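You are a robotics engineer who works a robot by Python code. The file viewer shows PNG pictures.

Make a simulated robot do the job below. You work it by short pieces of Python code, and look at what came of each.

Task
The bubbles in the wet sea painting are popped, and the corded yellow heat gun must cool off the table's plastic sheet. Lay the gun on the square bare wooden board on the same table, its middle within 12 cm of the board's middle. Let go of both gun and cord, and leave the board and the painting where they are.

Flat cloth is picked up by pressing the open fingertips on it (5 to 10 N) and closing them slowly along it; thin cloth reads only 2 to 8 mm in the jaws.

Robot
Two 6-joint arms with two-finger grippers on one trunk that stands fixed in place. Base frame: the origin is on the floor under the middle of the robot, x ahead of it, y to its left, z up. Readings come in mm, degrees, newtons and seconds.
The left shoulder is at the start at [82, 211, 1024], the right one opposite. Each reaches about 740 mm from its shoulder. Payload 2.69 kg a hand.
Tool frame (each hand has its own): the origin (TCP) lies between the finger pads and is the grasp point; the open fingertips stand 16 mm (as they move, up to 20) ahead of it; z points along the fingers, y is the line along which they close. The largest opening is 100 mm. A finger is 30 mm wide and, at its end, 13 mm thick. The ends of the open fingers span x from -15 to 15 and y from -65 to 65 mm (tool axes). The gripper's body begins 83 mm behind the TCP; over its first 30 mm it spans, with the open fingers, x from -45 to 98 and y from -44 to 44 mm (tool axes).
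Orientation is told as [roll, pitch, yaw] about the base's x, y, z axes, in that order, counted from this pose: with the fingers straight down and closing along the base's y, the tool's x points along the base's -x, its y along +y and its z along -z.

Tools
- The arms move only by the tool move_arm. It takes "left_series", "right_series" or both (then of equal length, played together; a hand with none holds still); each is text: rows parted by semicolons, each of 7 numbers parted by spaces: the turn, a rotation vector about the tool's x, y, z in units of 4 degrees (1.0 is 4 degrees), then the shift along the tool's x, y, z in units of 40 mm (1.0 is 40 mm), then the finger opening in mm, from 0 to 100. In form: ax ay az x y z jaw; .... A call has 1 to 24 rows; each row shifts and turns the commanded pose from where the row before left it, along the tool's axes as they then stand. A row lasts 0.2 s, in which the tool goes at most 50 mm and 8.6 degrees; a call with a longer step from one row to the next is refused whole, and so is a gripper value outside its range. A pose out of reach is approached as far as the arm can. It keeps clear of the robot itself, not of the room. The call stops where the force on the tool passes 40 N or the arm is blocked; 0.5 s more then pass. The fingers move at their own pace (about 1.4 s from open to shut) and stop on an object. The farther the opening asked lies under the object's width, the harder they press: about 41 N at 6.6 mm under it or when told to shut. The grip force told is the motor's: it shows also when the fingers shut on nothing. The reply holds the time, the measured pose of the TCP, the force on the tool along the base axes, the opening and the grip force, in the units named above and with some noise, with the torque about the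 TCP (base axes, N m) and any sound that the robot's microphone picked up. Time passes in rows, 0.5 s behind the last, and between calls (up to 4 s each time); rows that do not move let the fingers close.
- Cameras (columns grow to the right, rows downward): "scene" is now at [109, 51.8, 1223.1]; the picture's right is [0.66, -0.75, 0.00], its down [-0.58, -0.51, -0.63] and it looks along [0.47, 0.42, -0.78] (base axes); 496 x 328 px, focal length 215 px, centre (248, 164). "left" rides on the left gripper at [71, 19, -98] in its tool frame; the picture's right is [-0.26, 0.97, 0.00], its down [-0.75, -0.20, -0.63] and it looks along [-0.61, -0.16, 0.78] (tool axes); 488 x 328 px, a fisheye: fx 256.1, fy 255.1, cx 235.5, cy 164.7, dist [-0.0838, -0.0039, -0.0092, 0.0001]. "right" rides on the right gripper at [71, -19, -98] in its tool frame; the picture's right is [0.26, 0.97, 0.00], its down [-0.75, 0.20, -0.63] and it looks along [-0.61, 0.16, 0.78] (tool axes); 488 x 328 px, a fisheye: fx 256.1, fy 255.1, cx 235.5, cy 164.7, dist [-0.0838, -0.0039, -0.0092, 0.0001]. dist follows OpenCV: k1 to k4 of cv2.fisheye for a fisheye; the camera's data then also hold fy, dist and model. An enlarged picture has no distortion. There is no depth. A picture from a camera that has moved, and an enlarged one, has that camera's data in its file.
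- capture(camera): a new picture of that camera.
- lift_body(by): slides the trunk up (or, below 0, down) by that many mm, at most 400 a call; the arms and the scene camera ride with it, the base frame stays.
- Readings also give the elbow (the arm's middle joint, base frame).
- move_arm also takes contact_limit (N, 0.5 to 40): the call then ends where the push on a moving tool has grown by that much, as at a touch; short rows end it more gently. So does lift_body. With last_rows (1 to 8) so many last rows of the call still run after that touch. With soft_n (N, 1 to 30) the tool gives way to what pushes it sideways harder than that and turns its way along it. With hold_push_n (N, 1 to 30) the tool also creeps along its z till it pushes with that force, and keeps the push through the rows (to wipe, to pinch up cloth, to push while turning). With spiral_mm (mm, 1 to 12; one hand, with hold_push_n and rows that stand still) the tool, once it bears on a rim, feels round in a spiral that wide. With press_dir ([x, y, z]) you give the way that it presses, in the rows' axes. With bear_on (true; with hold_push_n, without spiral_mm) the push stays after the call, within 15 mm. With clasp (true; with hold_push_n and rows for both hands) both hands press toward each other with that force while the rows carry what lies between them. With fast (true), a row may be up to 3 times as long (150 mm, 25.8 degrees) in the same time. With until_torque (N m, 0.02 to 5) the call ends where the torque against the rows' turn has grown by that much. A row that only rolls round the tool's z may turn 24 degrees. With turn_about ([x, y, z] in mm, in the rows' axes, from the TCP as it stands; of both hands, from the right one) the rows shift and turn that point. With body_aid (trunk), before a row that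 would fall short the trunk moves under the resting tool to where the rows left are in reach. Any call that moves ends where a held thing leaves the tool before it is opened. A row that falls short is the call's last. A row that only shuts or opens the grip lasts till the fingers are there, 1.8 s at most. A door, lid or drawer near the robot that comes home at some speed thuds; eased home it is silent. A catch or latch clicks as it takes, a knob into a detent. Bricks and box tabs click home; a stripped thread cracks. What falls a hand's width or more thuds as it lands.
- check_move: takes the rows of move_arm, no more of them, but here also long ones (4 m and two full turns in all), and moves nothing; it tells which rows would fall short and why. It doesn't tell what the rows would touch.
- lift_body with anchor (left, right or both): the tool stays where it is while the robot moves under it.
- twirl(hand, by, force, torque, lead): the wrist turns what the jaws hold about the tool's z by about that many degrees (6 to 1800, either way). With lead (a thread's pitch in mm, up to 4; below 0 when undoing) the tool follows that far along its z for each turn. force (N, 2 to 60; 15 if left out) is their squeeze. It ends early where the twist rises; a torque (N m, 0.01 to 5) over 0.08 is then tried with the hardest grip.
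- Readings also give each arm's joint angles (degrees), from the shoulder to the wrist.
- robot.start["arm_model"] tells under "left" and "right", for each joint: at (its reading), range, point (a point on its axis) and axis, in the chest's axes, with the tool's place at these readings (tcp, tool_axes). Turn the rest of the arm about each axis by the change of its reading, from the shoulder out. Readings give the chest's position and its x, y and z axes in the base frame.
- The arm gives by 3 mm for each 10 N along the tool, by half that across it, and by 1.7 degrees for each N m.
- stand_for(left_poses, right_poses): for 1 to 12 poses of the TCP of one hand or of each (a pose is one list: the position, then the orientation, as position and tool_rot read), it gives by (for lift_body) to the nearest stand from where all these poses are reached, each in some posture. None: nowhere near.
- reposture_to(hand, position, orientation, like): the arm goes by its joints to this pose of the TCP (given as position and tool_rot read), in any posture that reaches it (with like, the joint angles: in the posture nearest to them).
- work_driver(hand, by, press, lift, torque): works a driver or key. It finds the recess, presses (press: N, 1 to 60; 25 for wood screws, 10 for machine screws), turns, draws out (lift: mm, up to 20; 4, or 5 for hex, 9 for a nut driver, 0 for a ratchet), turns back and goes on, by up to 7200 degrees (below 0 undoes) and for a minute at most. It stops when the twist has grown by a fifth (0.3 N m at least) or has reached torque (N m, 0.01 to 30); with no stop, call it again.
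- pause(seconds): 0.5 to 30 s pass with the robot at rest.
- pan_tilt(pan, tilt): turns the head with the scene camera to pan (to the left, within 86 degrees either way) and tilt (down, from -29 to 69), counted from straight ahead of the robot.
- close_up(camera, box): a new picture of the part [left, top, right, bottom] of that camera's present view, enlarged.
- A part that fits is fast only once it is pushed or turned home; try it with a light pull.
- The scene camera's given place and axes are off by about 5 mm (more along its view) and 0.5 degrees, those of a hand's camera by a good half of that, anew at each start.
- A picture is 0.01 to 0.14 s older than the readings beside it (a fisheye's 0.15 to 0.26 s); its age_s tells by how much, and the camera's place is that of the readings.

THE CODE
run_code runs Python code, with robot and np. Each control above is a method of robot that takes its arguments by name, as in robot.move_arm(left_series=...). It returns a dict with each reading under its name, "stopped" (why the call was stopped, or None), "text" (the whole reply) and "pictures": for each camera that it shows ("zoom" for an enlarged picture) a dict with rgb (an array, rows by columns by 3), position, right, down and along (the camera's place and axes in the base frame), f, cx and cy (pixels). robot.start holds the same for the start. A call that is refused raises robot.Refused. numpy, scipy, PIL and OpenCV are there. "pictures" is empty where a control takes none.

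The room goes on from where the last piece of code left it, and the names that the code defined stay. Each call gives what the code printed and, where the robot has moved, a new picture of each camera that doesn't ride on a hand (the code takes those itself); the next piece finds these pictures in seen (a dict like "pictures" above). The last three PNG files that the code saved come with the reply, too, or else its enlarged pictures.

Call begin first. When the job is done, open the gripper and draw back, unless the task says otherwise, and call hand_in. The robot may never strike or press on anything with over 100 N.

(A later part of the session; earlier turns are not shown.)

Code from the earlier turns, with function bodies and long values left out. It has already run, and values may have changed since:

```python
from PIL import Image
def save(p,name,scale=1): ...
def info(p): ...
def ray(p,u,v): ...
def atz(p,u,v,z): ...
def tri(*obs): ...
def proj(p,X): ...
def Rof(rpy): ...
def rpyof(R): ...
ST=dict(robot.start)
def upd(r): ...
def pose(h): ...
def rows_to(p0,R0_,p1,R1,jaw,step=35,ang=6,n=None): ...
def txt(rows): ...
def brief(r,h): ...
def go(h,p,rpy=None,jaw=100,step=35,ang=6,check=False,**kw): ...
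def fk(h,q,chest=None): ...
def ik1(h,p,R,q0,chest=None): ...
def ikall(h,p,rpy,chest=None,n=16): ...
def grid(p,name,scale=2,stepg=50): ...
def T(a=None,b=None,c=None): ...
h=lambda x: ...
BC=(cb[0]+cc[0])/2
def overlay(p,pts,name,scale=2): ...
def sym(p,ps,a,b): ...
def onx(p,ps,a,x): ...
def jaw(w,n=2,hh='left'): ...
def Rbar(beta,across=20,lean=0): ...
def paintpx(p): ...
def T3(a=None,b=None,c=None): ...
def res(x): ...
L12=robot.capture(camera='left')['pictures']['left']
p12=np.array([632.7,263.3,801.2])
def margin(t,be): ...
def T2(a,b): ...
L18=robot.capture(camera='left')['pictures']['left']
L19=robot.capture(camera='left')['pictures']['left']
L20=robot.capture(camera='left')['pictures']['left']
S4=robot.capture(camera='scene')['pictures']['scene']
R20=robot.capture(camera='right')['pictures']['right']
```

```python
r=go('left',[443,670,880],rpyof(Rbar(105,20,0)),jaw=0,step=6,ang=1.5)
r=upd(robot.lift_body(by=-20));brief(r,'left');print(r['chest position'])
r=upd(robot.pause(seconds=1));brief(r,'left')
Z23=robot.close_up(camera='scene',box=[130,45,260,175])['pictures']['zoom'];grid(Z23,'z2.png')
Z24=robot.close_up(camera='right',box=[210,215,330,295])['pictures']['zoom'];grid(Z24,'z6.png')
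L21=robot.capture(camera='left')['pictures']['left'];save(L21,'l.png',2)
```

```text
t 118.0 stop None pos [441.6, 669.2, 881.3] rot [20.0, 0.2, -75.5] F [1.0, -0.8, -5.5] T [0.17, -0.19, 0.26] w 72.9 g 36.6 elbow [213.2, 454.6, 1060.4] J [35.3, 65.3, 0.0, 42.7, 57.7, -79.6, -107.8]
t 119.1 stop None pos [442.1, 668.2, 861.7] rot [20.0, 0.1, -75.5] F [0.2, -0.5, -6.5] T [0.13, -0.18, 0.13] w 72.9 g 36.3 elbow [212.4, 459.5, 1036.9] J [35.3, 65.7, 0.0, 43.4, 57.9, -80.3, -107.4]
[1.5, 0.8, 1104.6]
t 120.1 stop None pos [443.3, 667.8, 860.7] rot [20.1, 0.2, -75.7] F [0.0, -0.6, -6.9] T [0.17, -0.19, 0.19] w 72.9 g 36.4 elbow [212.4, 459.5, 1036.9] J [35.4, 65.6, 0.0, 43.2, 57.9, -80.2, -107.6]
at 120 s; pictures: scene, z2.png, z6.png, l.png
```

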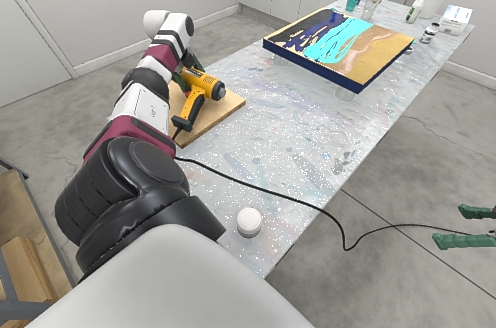

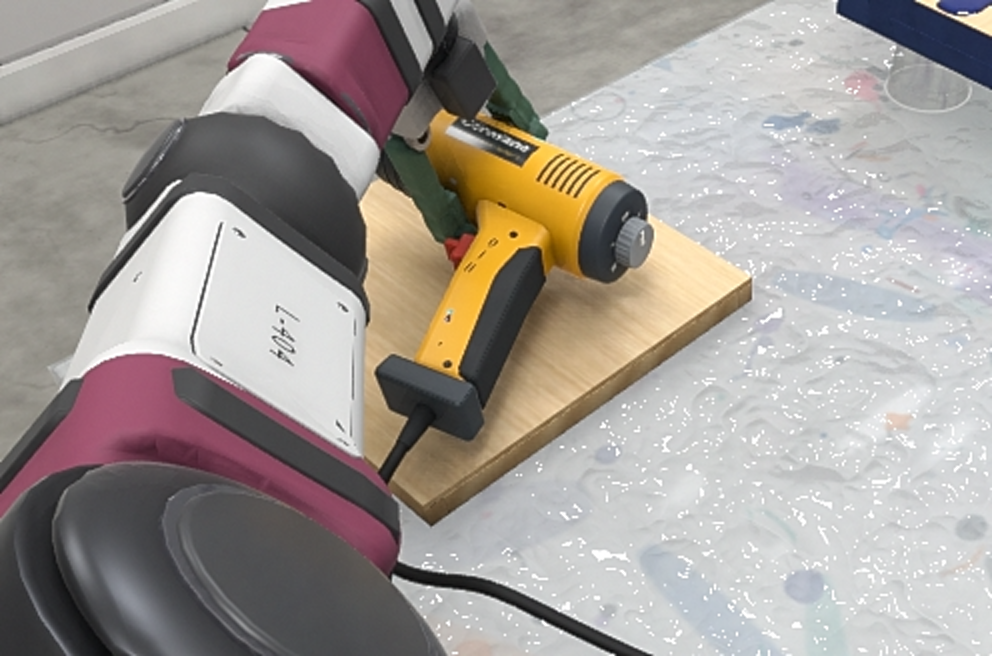

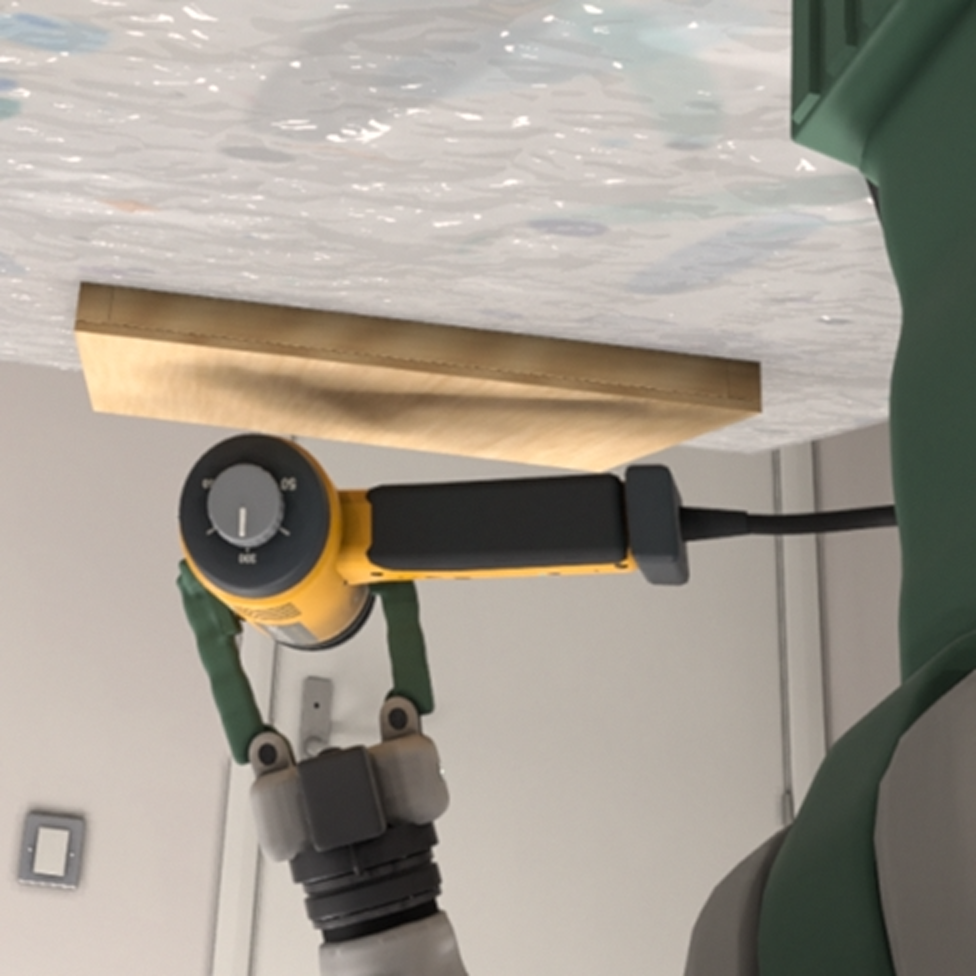

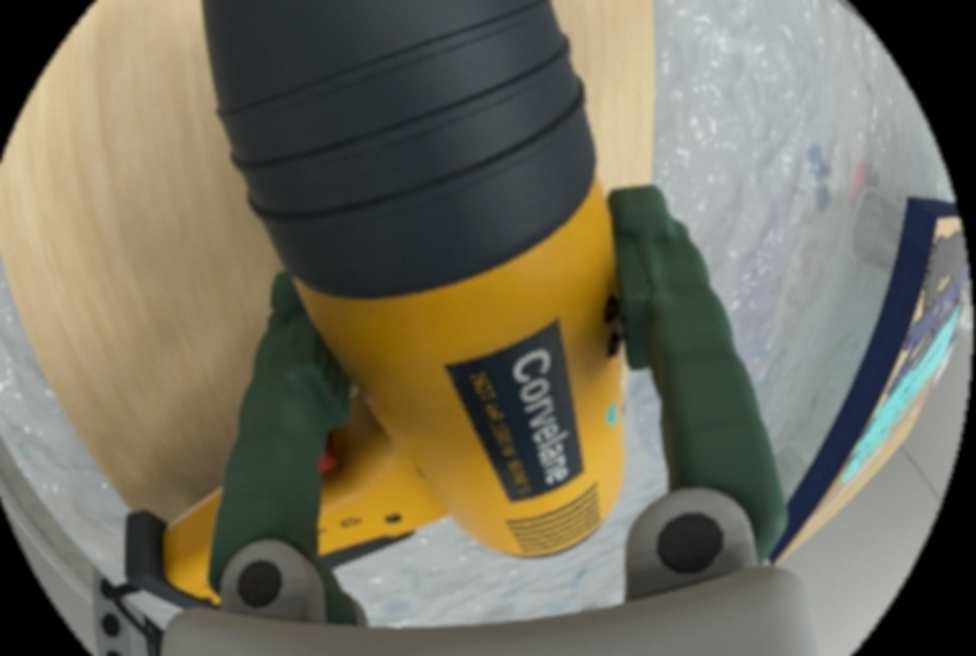

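```python
r=go('left',[444,672,862],rpyof(Rbar(105,20,-2)),jaw=0,step=3,ang=1)
r=upd(robot.lift_body(by=-18,contact_limit=6));brief(r,'left');print(r['chest position'])
for i in range(10):
    p,R=pose('left')
    s=R.T@np.array([0,0,-3.])/40
    r=upd(robot.move_arm(left_series='0 0 0 %.4f %.4f %.4f 0; 0 0 0 0 0 0 0; 0 0 0 0 0 0 0; 0 0 0 0 0 0 0'%tuple(s)));brief(r,'left')
    if r['left_force'][2]>0.0 or r['stopped']: break
Z24=robot.close_up(camera='right',box=[210,215,330,295])['pictures']['zoom'];grid(Z24,'z6.png')
L22=robot.capture(camera='left')['pictures']['left'];save(L22,'l.png',2)
```

```text
t 121.1 stop None pos [443.0, 672.4, 862.4] rot [19.9, -1.5, -75.6] F [-0.1, -0.7, -6.5] T [0.17, -0.19, 0.24] w 72.9 g 36.9 elbow [240.8, 445.6, 1058.5] J [45.7, 64.6, 0.0, 27.8, 54.2, -79.1, -116.5]
t 122.8 stop None pos [442.0, 672.8, 844.1] rot [20.0, -1.7, -75.8] F [-0.7, -0.3, -5.8] T [0.14, -0.15, 0.19] w 72.9 g 36.6 elbow [244.3, 445.5, 1043.7] J [46.1, 64.4, 0.0, 26.5, 54.2, -78.4, -117.4]
[1.2, 1.0, 1088.1]
t 123.6 stop None pos [443.7, 671.8, 840.9] rot [20.1, -1.6, -75.8] F [0.3, -0.4, -7.0] T [0.12, -0.16, 0.17] w 72.9 g 36.9 elbow [248.0, 443.1, 1045.7] J [47.3, 63.9, 0.0, 24.2, 53.4, -77.5, -118.6]
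t 124.7 stop None pos [443.2, 670.9, 837.4] rot [20.0, -1.6, -75.8] F [-0.4, -0.4, -5.9] T [0.13, -0.17, 0.15] w 72.9 g 35.6 elbow [245.3, 441.0, 1044.2] J [47.3, 63.6, 0.0, 23.7, 53.3, -77.1, -118.8]
t 125.7 stop None pos [444.0, 669.6, 834.8] rot [19.9, -1.7, -76.0] F [0.5, -0.3, -6.2] T [0.13, -0.16, 0.19] w 72.9 g 36.8 elbow [248.4, 444.0, 1039.0] J [46.5, 63.8, 0.0, 25.1, 53.8, -77.6, -118.1]
t 126.7 stop None pos [443.7, 670.0, 830.7] rot [19.9, -1.7, -76.0] F [0.4, -0.7, -7.0] T [0.13, -0.16, 0.15] w 72.9 g 36.8 elbow [248.4, 444.0, 1039.0] J [46.5, 63.6, 0.0, 24.6, 53.9, -77.2, -118.4]
t 127.5 stop None pos [441.1, 669.3, 830.5] rot [20.0, -2.2, -75.8] F [-0.1, -0.3, -3.1] T [-0.11, -0.22, 0.19] w 72.9 g 36.2 elbow [245.7, 442.4, 1037.6] J [46.0, 63.7, 0.0, 24.9, 54.7, -77.3, -118.4]
t 127.8 stop None pos [441.0, 669.3, 830.5] rot [20.0, -2.2, -75.8] F [0.3, -0.2, -3.1] T [-0.14, -0.29, 0.19] w 72.9 g 36.7 elbow [245.7, 442.4, 1037.6] J [46.0, 63.7, 0.0, 24.9, 54.7, -77.3, -118.4]
  >> left hand out of reach, approached as far as the arm can: row 1 (row 1: the arm is stretched; short by 3.0 mm and 0.0 degrees)
t 128.7 stop None pos [440.2, 667.5, 828.9] rot [20.1, -2.8, -75.7] F [1.2, 1.8, 1.4] T [-0.47, -0.36, 0.3] w 72.9 g 36.5 elbow [242.7, 442.8, 1039.2] J [45.1, 63.6, 0.0, 25.2, 55.7, -76.9, -118.1]
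at 129 s; pictures: scene, z6.png, l.png
```

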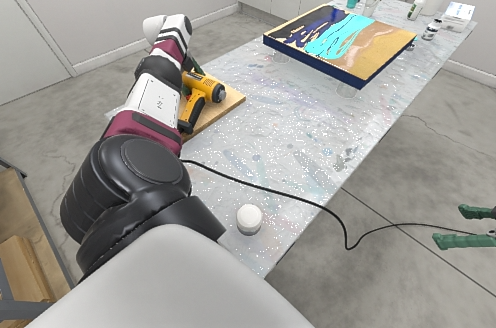

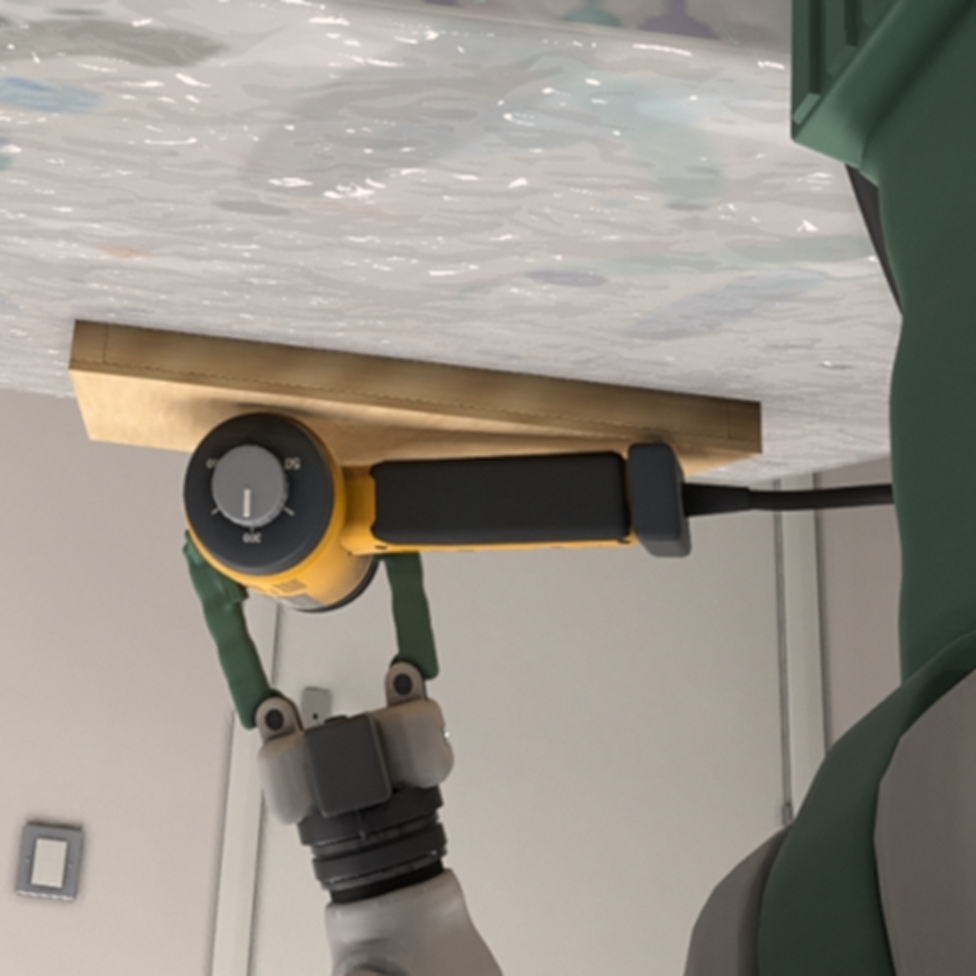

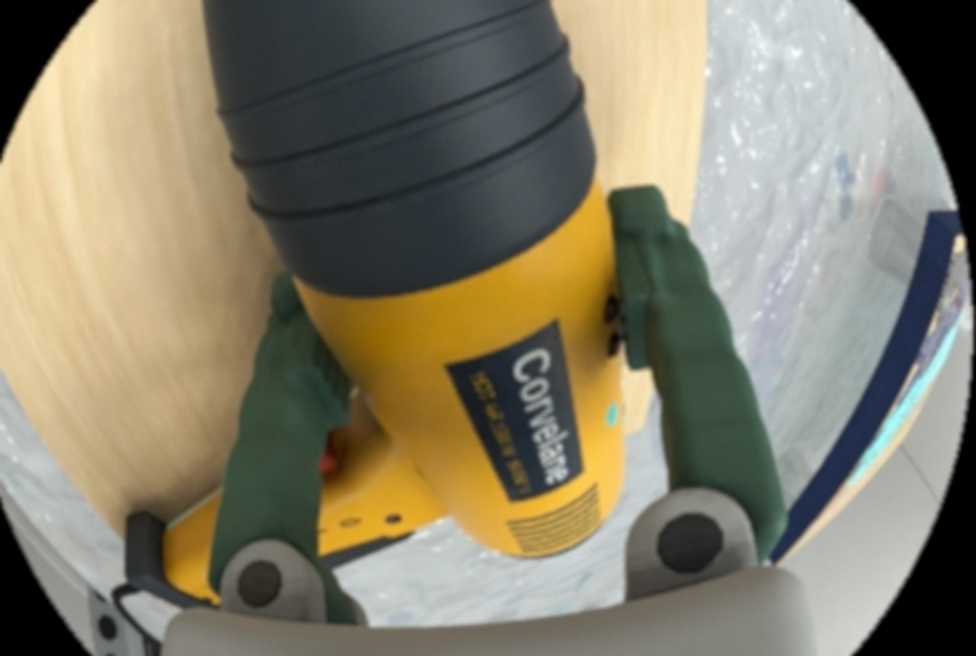

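```python
jaw(70,3)
for i in range(4):
    r=upd(robot.lift_body(by=-3,contact_limit=8));r=upd(robot.pause(seconds=.5));brief(r,'left')
    if r['left_force'][2]>4 or r['left_position'][2]<822.5: break
Z24=robot.close_up(camera='right',box=[210,215,330,295])['pictures']['zoom'];grid(Z24,'z6.png')
L23=robot.capture(camera='left')['pictures']['left'];save(L23,'l.png',2)
```

```text
t 130.9 stop None pos [441.2, 667.9, 827.8] rot [20.1, -3.2, -75.5] F [0.0, 0.3, -3.5] T [-0.06, -0.23, 0.14] w 72.9 g 13.6 elbow [244.0, 444.0, 1037.7] J [45.2, 63.8, 0.0, 25.3, 56.1, -77.3, -117.9]
t 132.2 stop None pos [441.1, 666.2, 826.6] rot [20.3, -3.4, -75.4] F [0.1, 0.1, -3.5] T [-0.13, -0.23, 0.21] w 72.9 g 13.9 elbow [243.4, 444.7, 1036.3] J [45.8, 63.6, 0.0, 24.0, 55.9, -76.8, -118.5]
t 134.0 stop None pos [441.5, 668.2, 823.6] rot [20.0, -3.7, -75.3] F [0.9, 0.7, -4.3] T [-0.04, -0.25, 0.27] w 72.9 g 13.9 elbow [245.7, 445.7, 1026.6] J [47.6, 65.0, 0.0, 24.9, 55.3, -79.7, -117.7]
t 135.7 stop None pos [441.8, 667.8, 823.9] rot [20.0, -3.5, -75.7] F [0.3, -1.2, -3.4] T [-0.07, -0.25, 0.17] w 72.9 g 13.3 elbow [246.0, 444.2, 1024.3] J [47.7, 65.3, 0.0, 25.5, 55.3, -80.5, -117.5]
t 137.5 stop None pos [441.9, 668.4, 824.2] rot [20.0, -3.6, -75.6] F [-0.2, -0.6, -4.0] T [-0.07, -0.19, 0.14] w 72.9 g 13.0 elbow [245.2, 445.8, 1018.0] J [48.2, 65.6, 0.0, 25.8, 55.0, -81.1, -117.2]
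at 138 s; pictures: scene, z6.png, l.png
```

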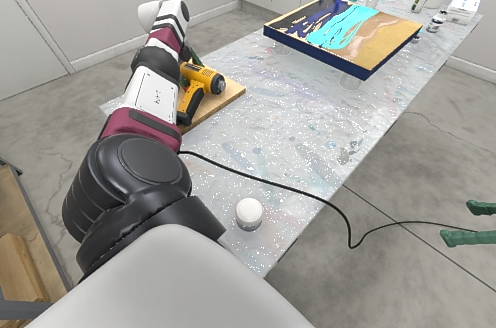

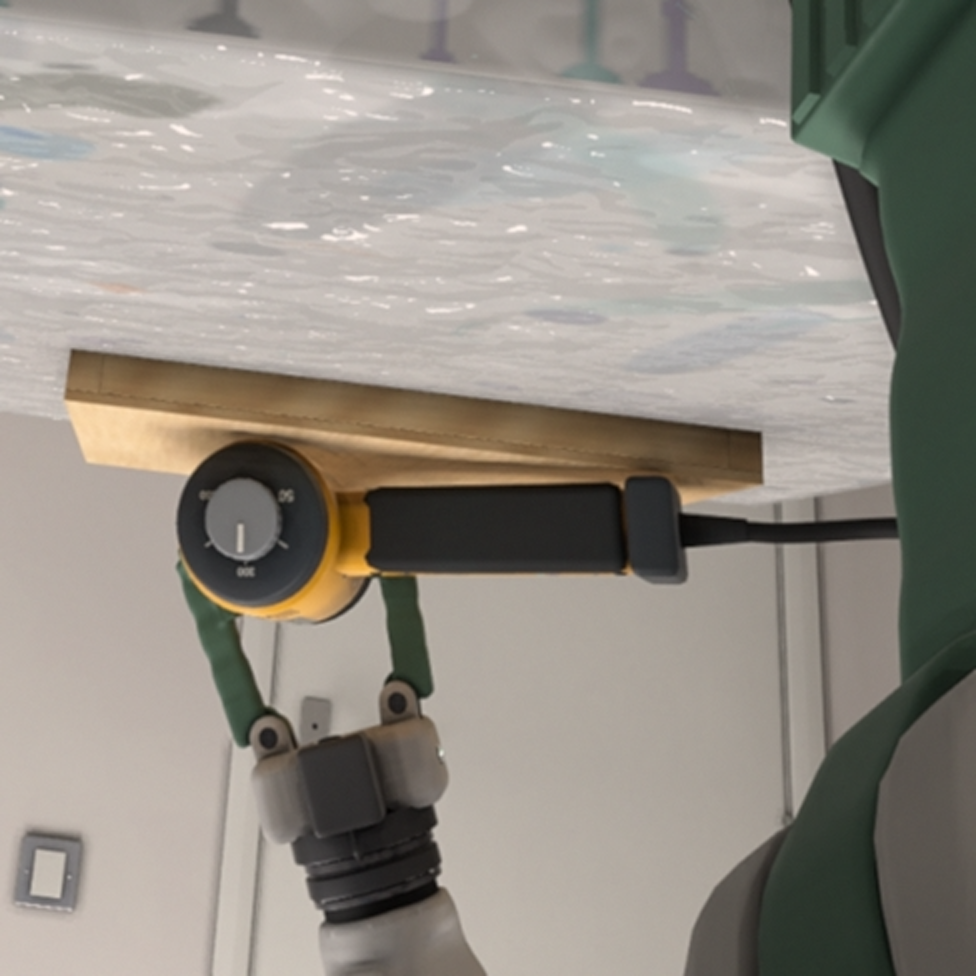

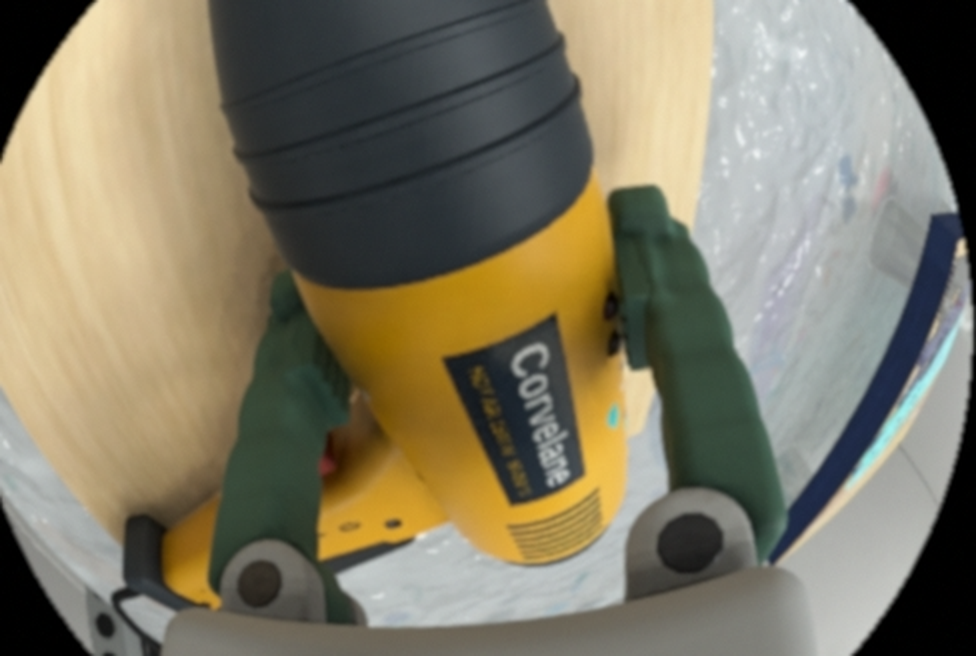

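```python
for i in range(5):
    p,R=pose('left')
    s=R.T@np.array([0,0,-2.])/40
    r=upd(robot.move_arm(left_series='0 0 0 %.4f %.4f %.4f 70; 0 0 0 0 0 0 70; 0 0 0 0 0 0 70; 0 0 0 0 0 0 70'%tuple(s)));brief(r,'left')
    if r['left_force'][2]>-0.7 or r['stopped']: break
L24=robot.capture(camera='left')['pictures']['left'];save(L24,'l.png',2)
```

```text
t 138.6 stop None pos [441.8, 668.1, 824.2] rot [20.1, -3.7, -75.5] F [0.3, 1.1, 0.6] T [0.05, -0.19, 0.24] w 72.9 g 14.0 elbow [242.5, 449.8, 1015.3] J [47.7, 65.8, 0.0, 26.6, 55.6, -81.4, -116.8]
at 139 s; pictures: scene, l.png
```

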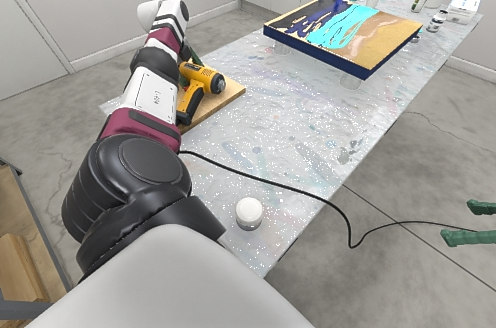

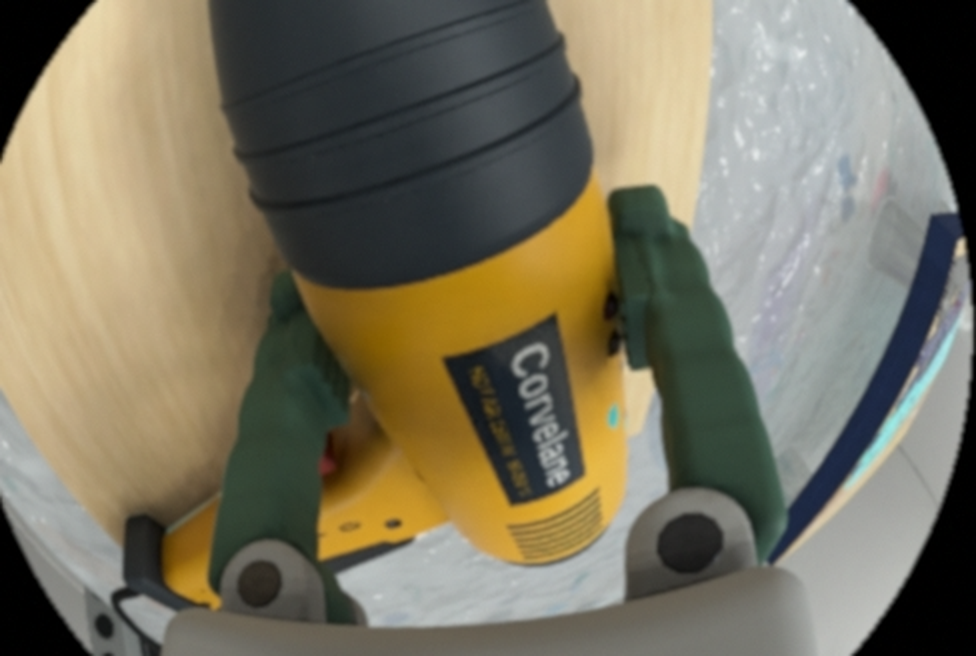

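```python
jaw(77,3);jaw(84,3)
r=upd(robot.pause(seconds=1.5));brief(r,'left')
L25=robot.capture(camera='left')['pictures']['left'];save(L25,'l.png',2)
Z25=robot.close_up(camera='scene',box=[150,40,260,150])['pictures']['zoom'];grid(Z25,'z2.png')
```

```text
t 140.7 stop None pos [441.9, 667.7, 824.9] rot [20.0, -3.8, -75.6] F [-0.2, 0.4, 0.2] T [0.02, -0.02, 0.05] w 77.7 g 1.2 elbow [244.2, 445.3, 1019.1] J [48.6, 65.8, 0.0, 25.5, 55.1, -81.5, -117.4]
t 142.1 stop None pos [442.2, 667.6, 824.6] rot [20.0, -3.8, -75.6] F [-0.3, 0.5, 0.1] T [0.0, 0.02, -0.01] w 83.6 g 0.1 elbow [246.6, 448.6, 1018.8] J [48.7, 65.7, 0.0, 25.3, 55.0, -81.4, -117.5]
t 143.6 stop None pos [442.1, 667.7, 824.6] rot [20.0, -3.8, -75.6] F [-0.9, 0.5, 0.2] T [0.02, -0.01, 0.01] w 83.6 g 0.0 elbow [244.6, 448.1, 1018.3] J [48.7, 65.7, 0.0, 25.3, 55.0, -81.4, -117.5]
at 144 s; pictures: scene, l.png, z2.png
```

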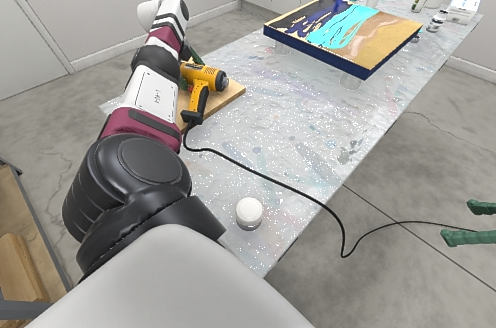

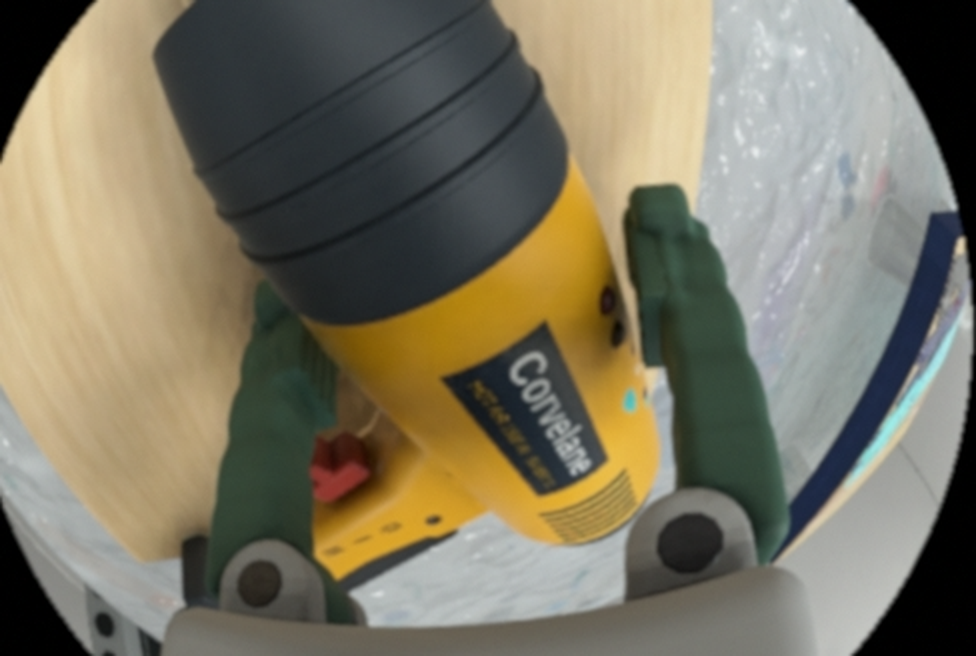

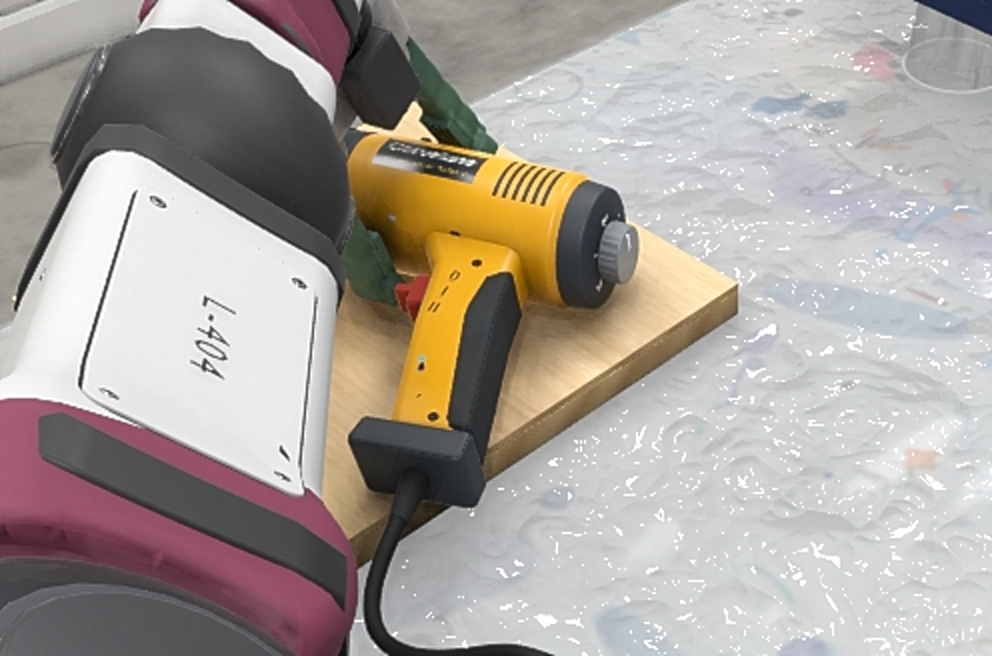

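```python
lab12=[(442,346),(557,305),(581,483),(507,515)];zl=[833,836,836,833]
A=np.array([atz(L12,h(u),h(v),z) for (u,v),z in zip(lab12,zl)])
def fitgun(p,uvs,dz=23):
    B=np.array([atz(p,h(u),h(v),z+dz) for (u,v),z in zip(uvs,zl)])
    a=A[:,:2]-A[:,:2].mean(0);b=B[:,:2]-B[:,:2].mean(0)
    th=np.arctan2((a[:,0]*b[:,1]-a[:,1]*b[:,0]).sum(),(a*b).sum());Rm=np.array([[np.cos(th),-np.sin(th)],[np.sin(th),np.cos(th)]])
    t=B[:,:2].mean(0)+Rm@(p12[:2]-A[:,:2].mean(0));return t,88.4+np.degrees(th),np.abs(a@Rm.T-b).max()
print(fitgun(L24,[(444,357),(556,314),(584,479),(512,505)]))
tg,bg,e=fitgun(L25,[(443,380),(546,321),(607,464),(539,496)]);print(tg,bg,e,margin(tg,bg))
for be in (150,155,160,165,170,175):
    b=np.array([np.cos(np.radians(be)),np.sin(np.radians(be))]);a=np.array([b[1],-b[0]]);c=[]
    for dx in range(-60,60,2):
        for dy in range(0,100,2):
            t=BC[:2]+[dx,dy];w=t-75*a
            if np.linalg.norm(w-[88,208])>528: continue
            m,d=margin(t,be);c.append((m.min()-0.05*d,t))
    t=max(c,key=lambda x:x[0])[1]
    q,e=ik1('left',np.r_[t,826.],Rbar(be,21.5,0),[35,60,0,45,50,-80,-80],[0,0,1040])
    print(be,t.round(),margin(t,be),q.round(),round(e,1))
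print(ST['chest position'])
```

```text
(array([443.73095263, 668.38622382]), np.float64(106.69632202342558), np.float64(1.9386808062178602))
[444.30992064 666.34095052] 116.11416602910849 1.3409468146310246 (array([-20.,  30.,  37.,  21.,  34.,  32.,  34.,  81.]), 39)
150 [396. 725.] (array([ 1., 27., 47.,  2., 26., 41., 80., 27.]), 46) [ 37.  68.   0.  40.  43. -80. -65.] 0.0
155 [382. 729.] (array([ 6., 27., 55.,  7.,  8., 52., 86., 25.]), 54) [ 33.  69.   0.  44.  45. -81. -58.] 0.0
160 [388. 729.] (array([ 7., 24., 45., 17., 10., 45., 73., 29.]), 43) [ 39.  67.   0.  37.  38. -81. -56.] 0.0
165 [388. 727.] (array([ 8., 20., 42., 18.,  7., 45., 67., 34.]), 38) [ 40.  66.   0.  36.  35. -82. -51.] 0.0
170 [394. 721.] (array([ 7., 14., 33., 19., 11., 40., 56., 45.]), 30) [ 43.  64.   0.  34.  31. -83. -47.] 0.0
175 [394. 717.] (array([ 9., 11., 32., 15., 10., 41., 51., 53.]), 28) [ 44.  63.   0.  33.  29. -84. -41.] 0.0
[0.6, 1.1, 1049.9]
at 144 s; pictures: none, as the robot has not moved
```

```python
r=go('left',[442,667.5,825],rpyof(Rbar(114.5,20,0)),jaw=84,step=3,ang=2,contact_limit=4)
r=go('left',[442,667.5,824.5],rpyof(Rbar(114.5,20,0)),jaw=84,step=3,ang=2,contact_limit=4)
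jaw(77);jaw(0,3)
L26=robot.capture(camera='left')['pictures']['left'];save(L26,'l.png',2)
Z26=robot.close_up(camera='scene',box=[150,40,260,150])['pictures']['zoom'];grid(Z26,'z2.png')
```

```text
t 145.9 stop None pos [443.4, 668.7, 821.7] rot [20.4, 0.2, -65.5] F [-0.3, -0.4, -0.5] T [-0.02, -0.02, -0.02] w 83.6 g 0.1 elbow [207.2, 462.3, 982.0] J [33.4, 66.4, 0.0, 49.8, 55.3, -81.7, -92.6]
t 147.3 stop None pos [442.8, 668.8, 823.1] rot [19.9, 0.0, -65.4] F [-0.3, -0.7, -0.3] T [-0.05, 0.02, -0.01] w 83.6 g 0.0 elbow [209.6, 460.8, 982.2] J [33.8, 66.5, 0.0, 49.4, 55.4, -82.4, -92.8]
t 148.5 stop None pos [442.6, 668.6, 823.5] rot [19.9, 0.0, -65.4] F [0.1, 0.1, 1.1] T [0.03, -0.01, 0.03] w 77.1 g 0.1 elbow [206.7, 464.3, 982.2] J [33.6, 66.6, 0.0, 49.8, 55.5, -82.5, -92.6]
t 149.9 stop None pos [441.6, 666.9, 825.1] rot [19.8, 0.0, -65.2] F [-0.7, -0.4, 1.0] T [-0.02, -0.16, 0.06] w 73.2 g 39.0 elbow [205.7, 461.4, 982.5] J [33.8, 66.5, 0.0, 49.7, 55.2, -82.6, -92.3]
at 150 s; pictures: scene, l.png, z2.png
```

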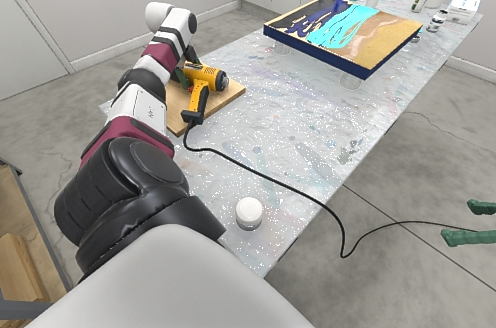

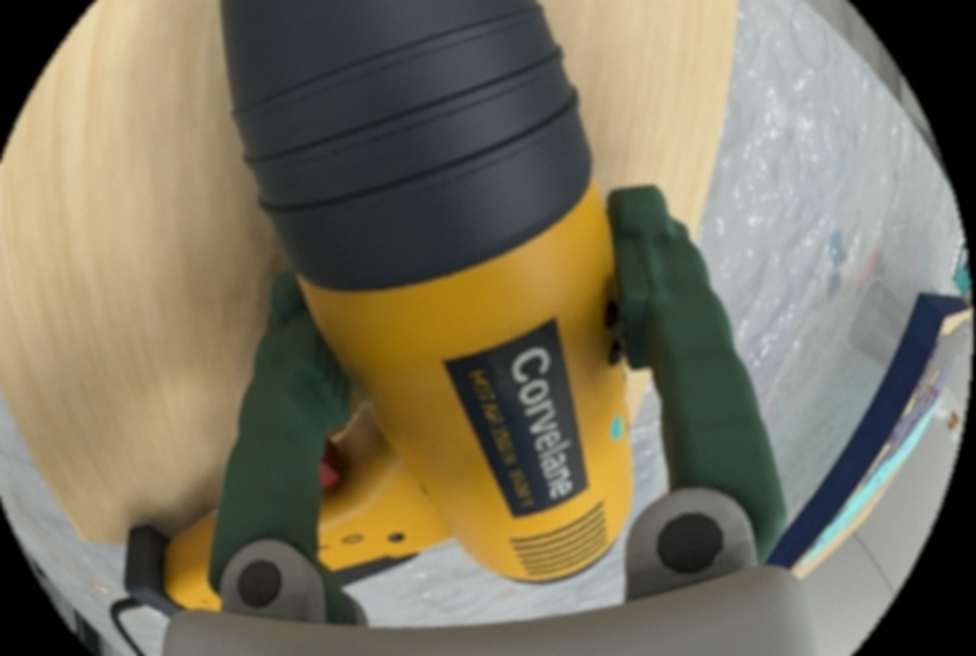

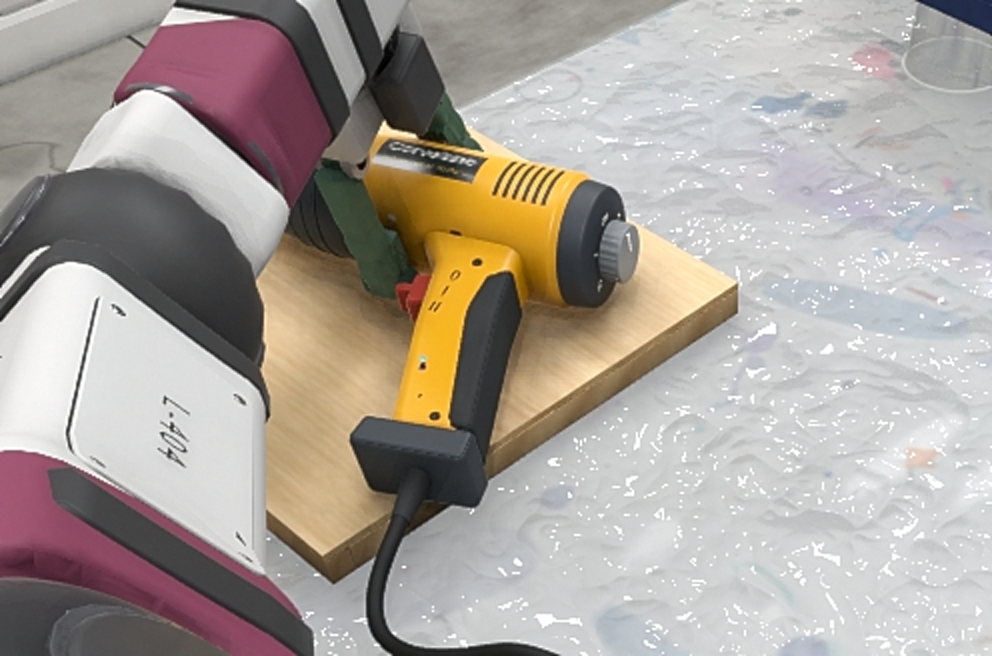

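```python
r=go('left',[442,667,852],rpyof(Rbar(115,20,0)),jaw=0,step=4)
r=go('left',[425,690,852],rpyof(Rbar(140,20,0)),jaw=0,step=4,ang=1.5)
go('left',[389,728,850],rpyof(Rbar(165,20.5,0)),jaw=0,step=4,ang=1.5,check=True)
r=go('left',[389,728,850],rpyof(Rbar(165,20.5,0)),jaw=0,step=4,ang=1.5)
L27=robot.capture(camera='left')['pictures']['left'];save(L27,'l.png',2)
Z27=robot.close_up(camera='scene',box=[150,40,260,150])['pictures']['zoom'];grid(Z27,'z2.png')
Z28=robot.close_up(camera='right',box=[210,215,330,295])['pictures']['zoom'];grid(Z28,'z6.png')
```

```text
t 151.8 stop None pos [444.3, 669.9, 851.0] rot [20.0, -0.2, -65.2] F [-0.2, -1.3, -7.0] T [0.19, -0.12, 0.18] w 73.2 g 38.8 elbow [209.5, 464.4, 998.6] J [36.2, 68.5, 0.0, 50.2, 55.9, -85.8, -92.2]
t 156.2 stop None pos [423.7, 687.6, 852.0] rot [19.8, 0.3, -39.8] F [0.4, -1.1, -7.0] T [0.14, 0.02, 0.04] w 73.2 g 38.6 elbow [203.3, 464.6, 991.3] J [33.9, 68.2, 0.0, 53.4, 47.8, -87.5, -65.6]
every row is in reach
t 160.2 stop None pos [388.4, 727.9, 850.5] rot [20.5, 0.0, -15.6] F [-0.3, -2.8, -6.6] T [0.18, 0.14, -0.26] w 73.2 g 38.4 elbow [236.1, 455.8, 1010.3] J [44.7, 66.5, 0.0, 32.1, 34.0, -83.0, -54.8]
at 160 s; pictures: scene, l.png, z2.png, z6.png
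```

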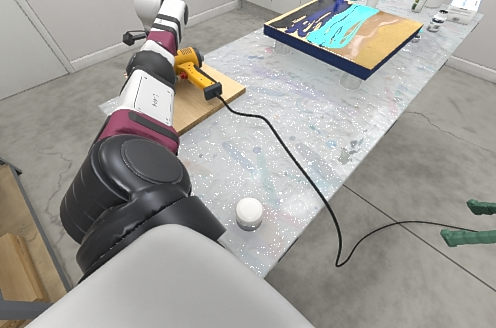

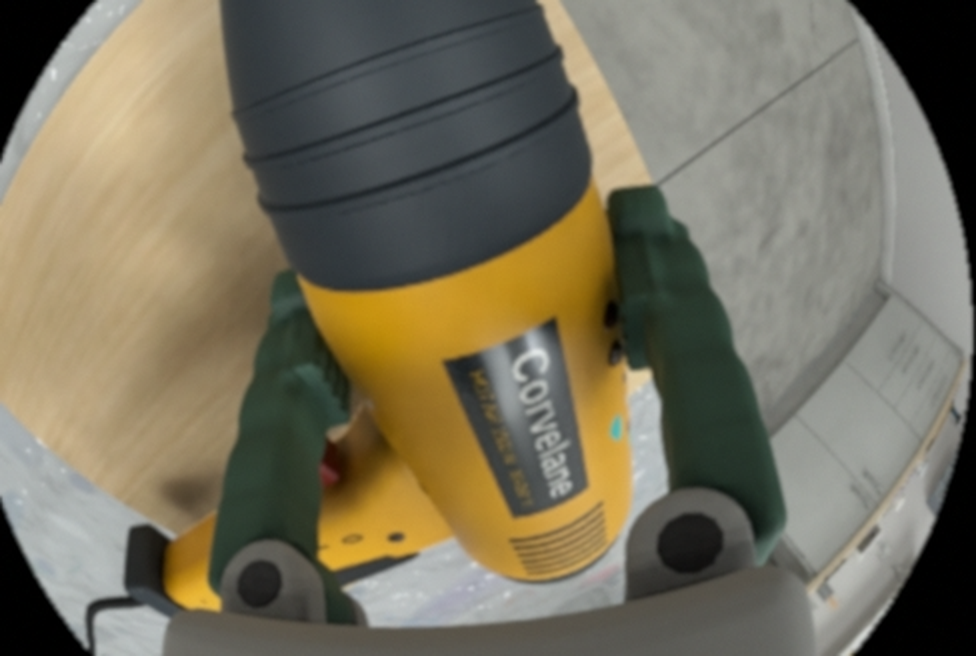

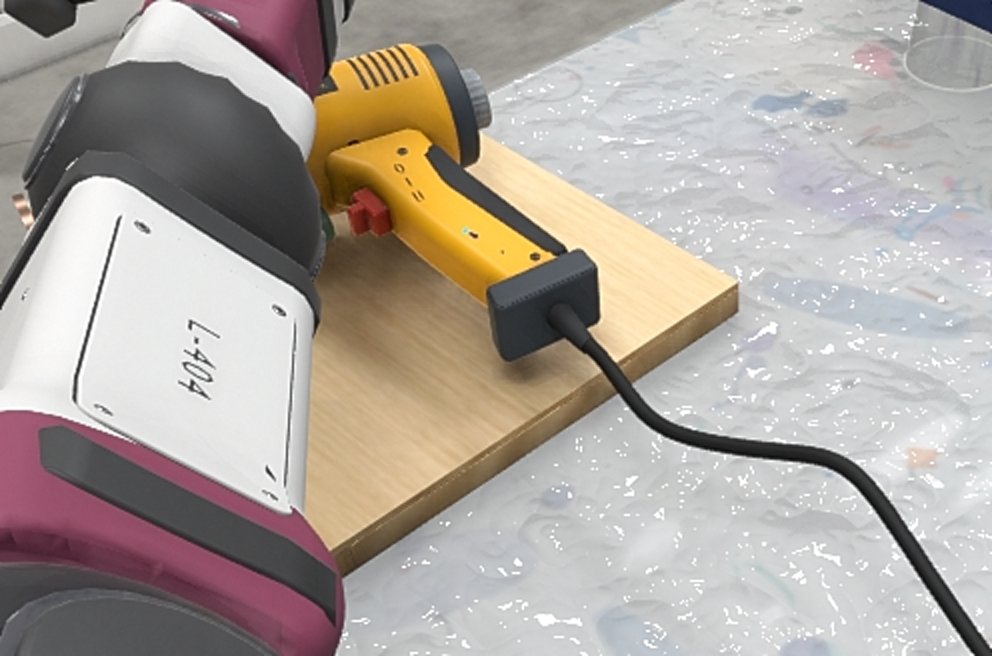

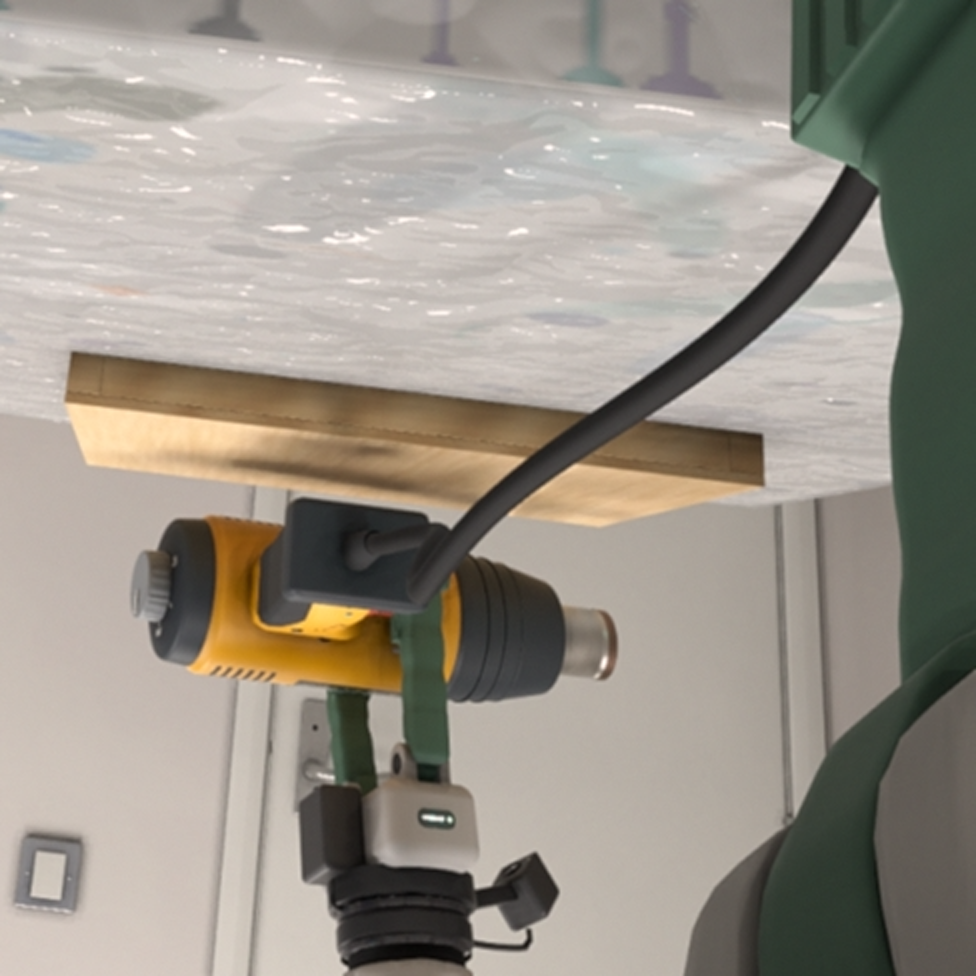

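```python
r=upd(robot.pause(seconds=2));brief(r,'left')
print(tri((Z27,h(840),h(462)),(Z28,h(418),h(595))),tri((Z27,h(665),h(428)),(Z28,h(440),h(535))))
r=go('left',[384,729,840],rpyof(Rbar(157,20,0)),jaw=0,step=3,ang=1.5)
r=upd(robot.pause(seconds=2));brief(r,'left')
Z27=robot.close_up(camera='scene',box=[150,40,360,250])['pictures']['zoom'];grid(Z27,'z2.png')
Z28=robot.close_up(camera='right',box=[210,215,330,295])['pictures']['zoom'];grid(Z28,'z6.png')
```

```text
t 162.5 stop None pos [390.4, 727.5, 850.8] rot [20.5, 0.0, -15.6] F [-0.8, -2.0, -6.2] T [0.19, 0.21, -0.22] w 73.2 g 38.3 elbow [235.2, 453.3, 1011.3] J [44.7, 66.5, 0.0, 32.1, 34.1, -83.1, -54.8]
(array([434.8, 330.3, 848.1]), [0.5, 0.5]) (array([411.9, 422.8, 824.1]), [0.8, 0.8])
t 164.0 stop None pos [382.5, 730.0, 840.0] rot [20.2, 0.0, -22.7] F [0.5, -1.4, -7.5] T [0.16, 0.14, -0.1] w 73.2 g 38.4 elbow [212.8, 461.6, 998.8] J [37.5, 68.4, 0.0, 38.6, 41.6, -82.5, -59.3]
t 166.0 stop None pos [382.8, 729.8, 839.9] rot [20.1, 0.0, -22.7] F [-1.1, -1.6, -6.9] T [0.15, 0.12, -0.13] w 73.2 g 38.8 elbow [212.7, 462.1, 996.8] J [37.6, 68.4, 0.0, 38.6, 41.6, -82.5, -59.3]
at 166 s; pictures: scene, z2.png, z6.png
```

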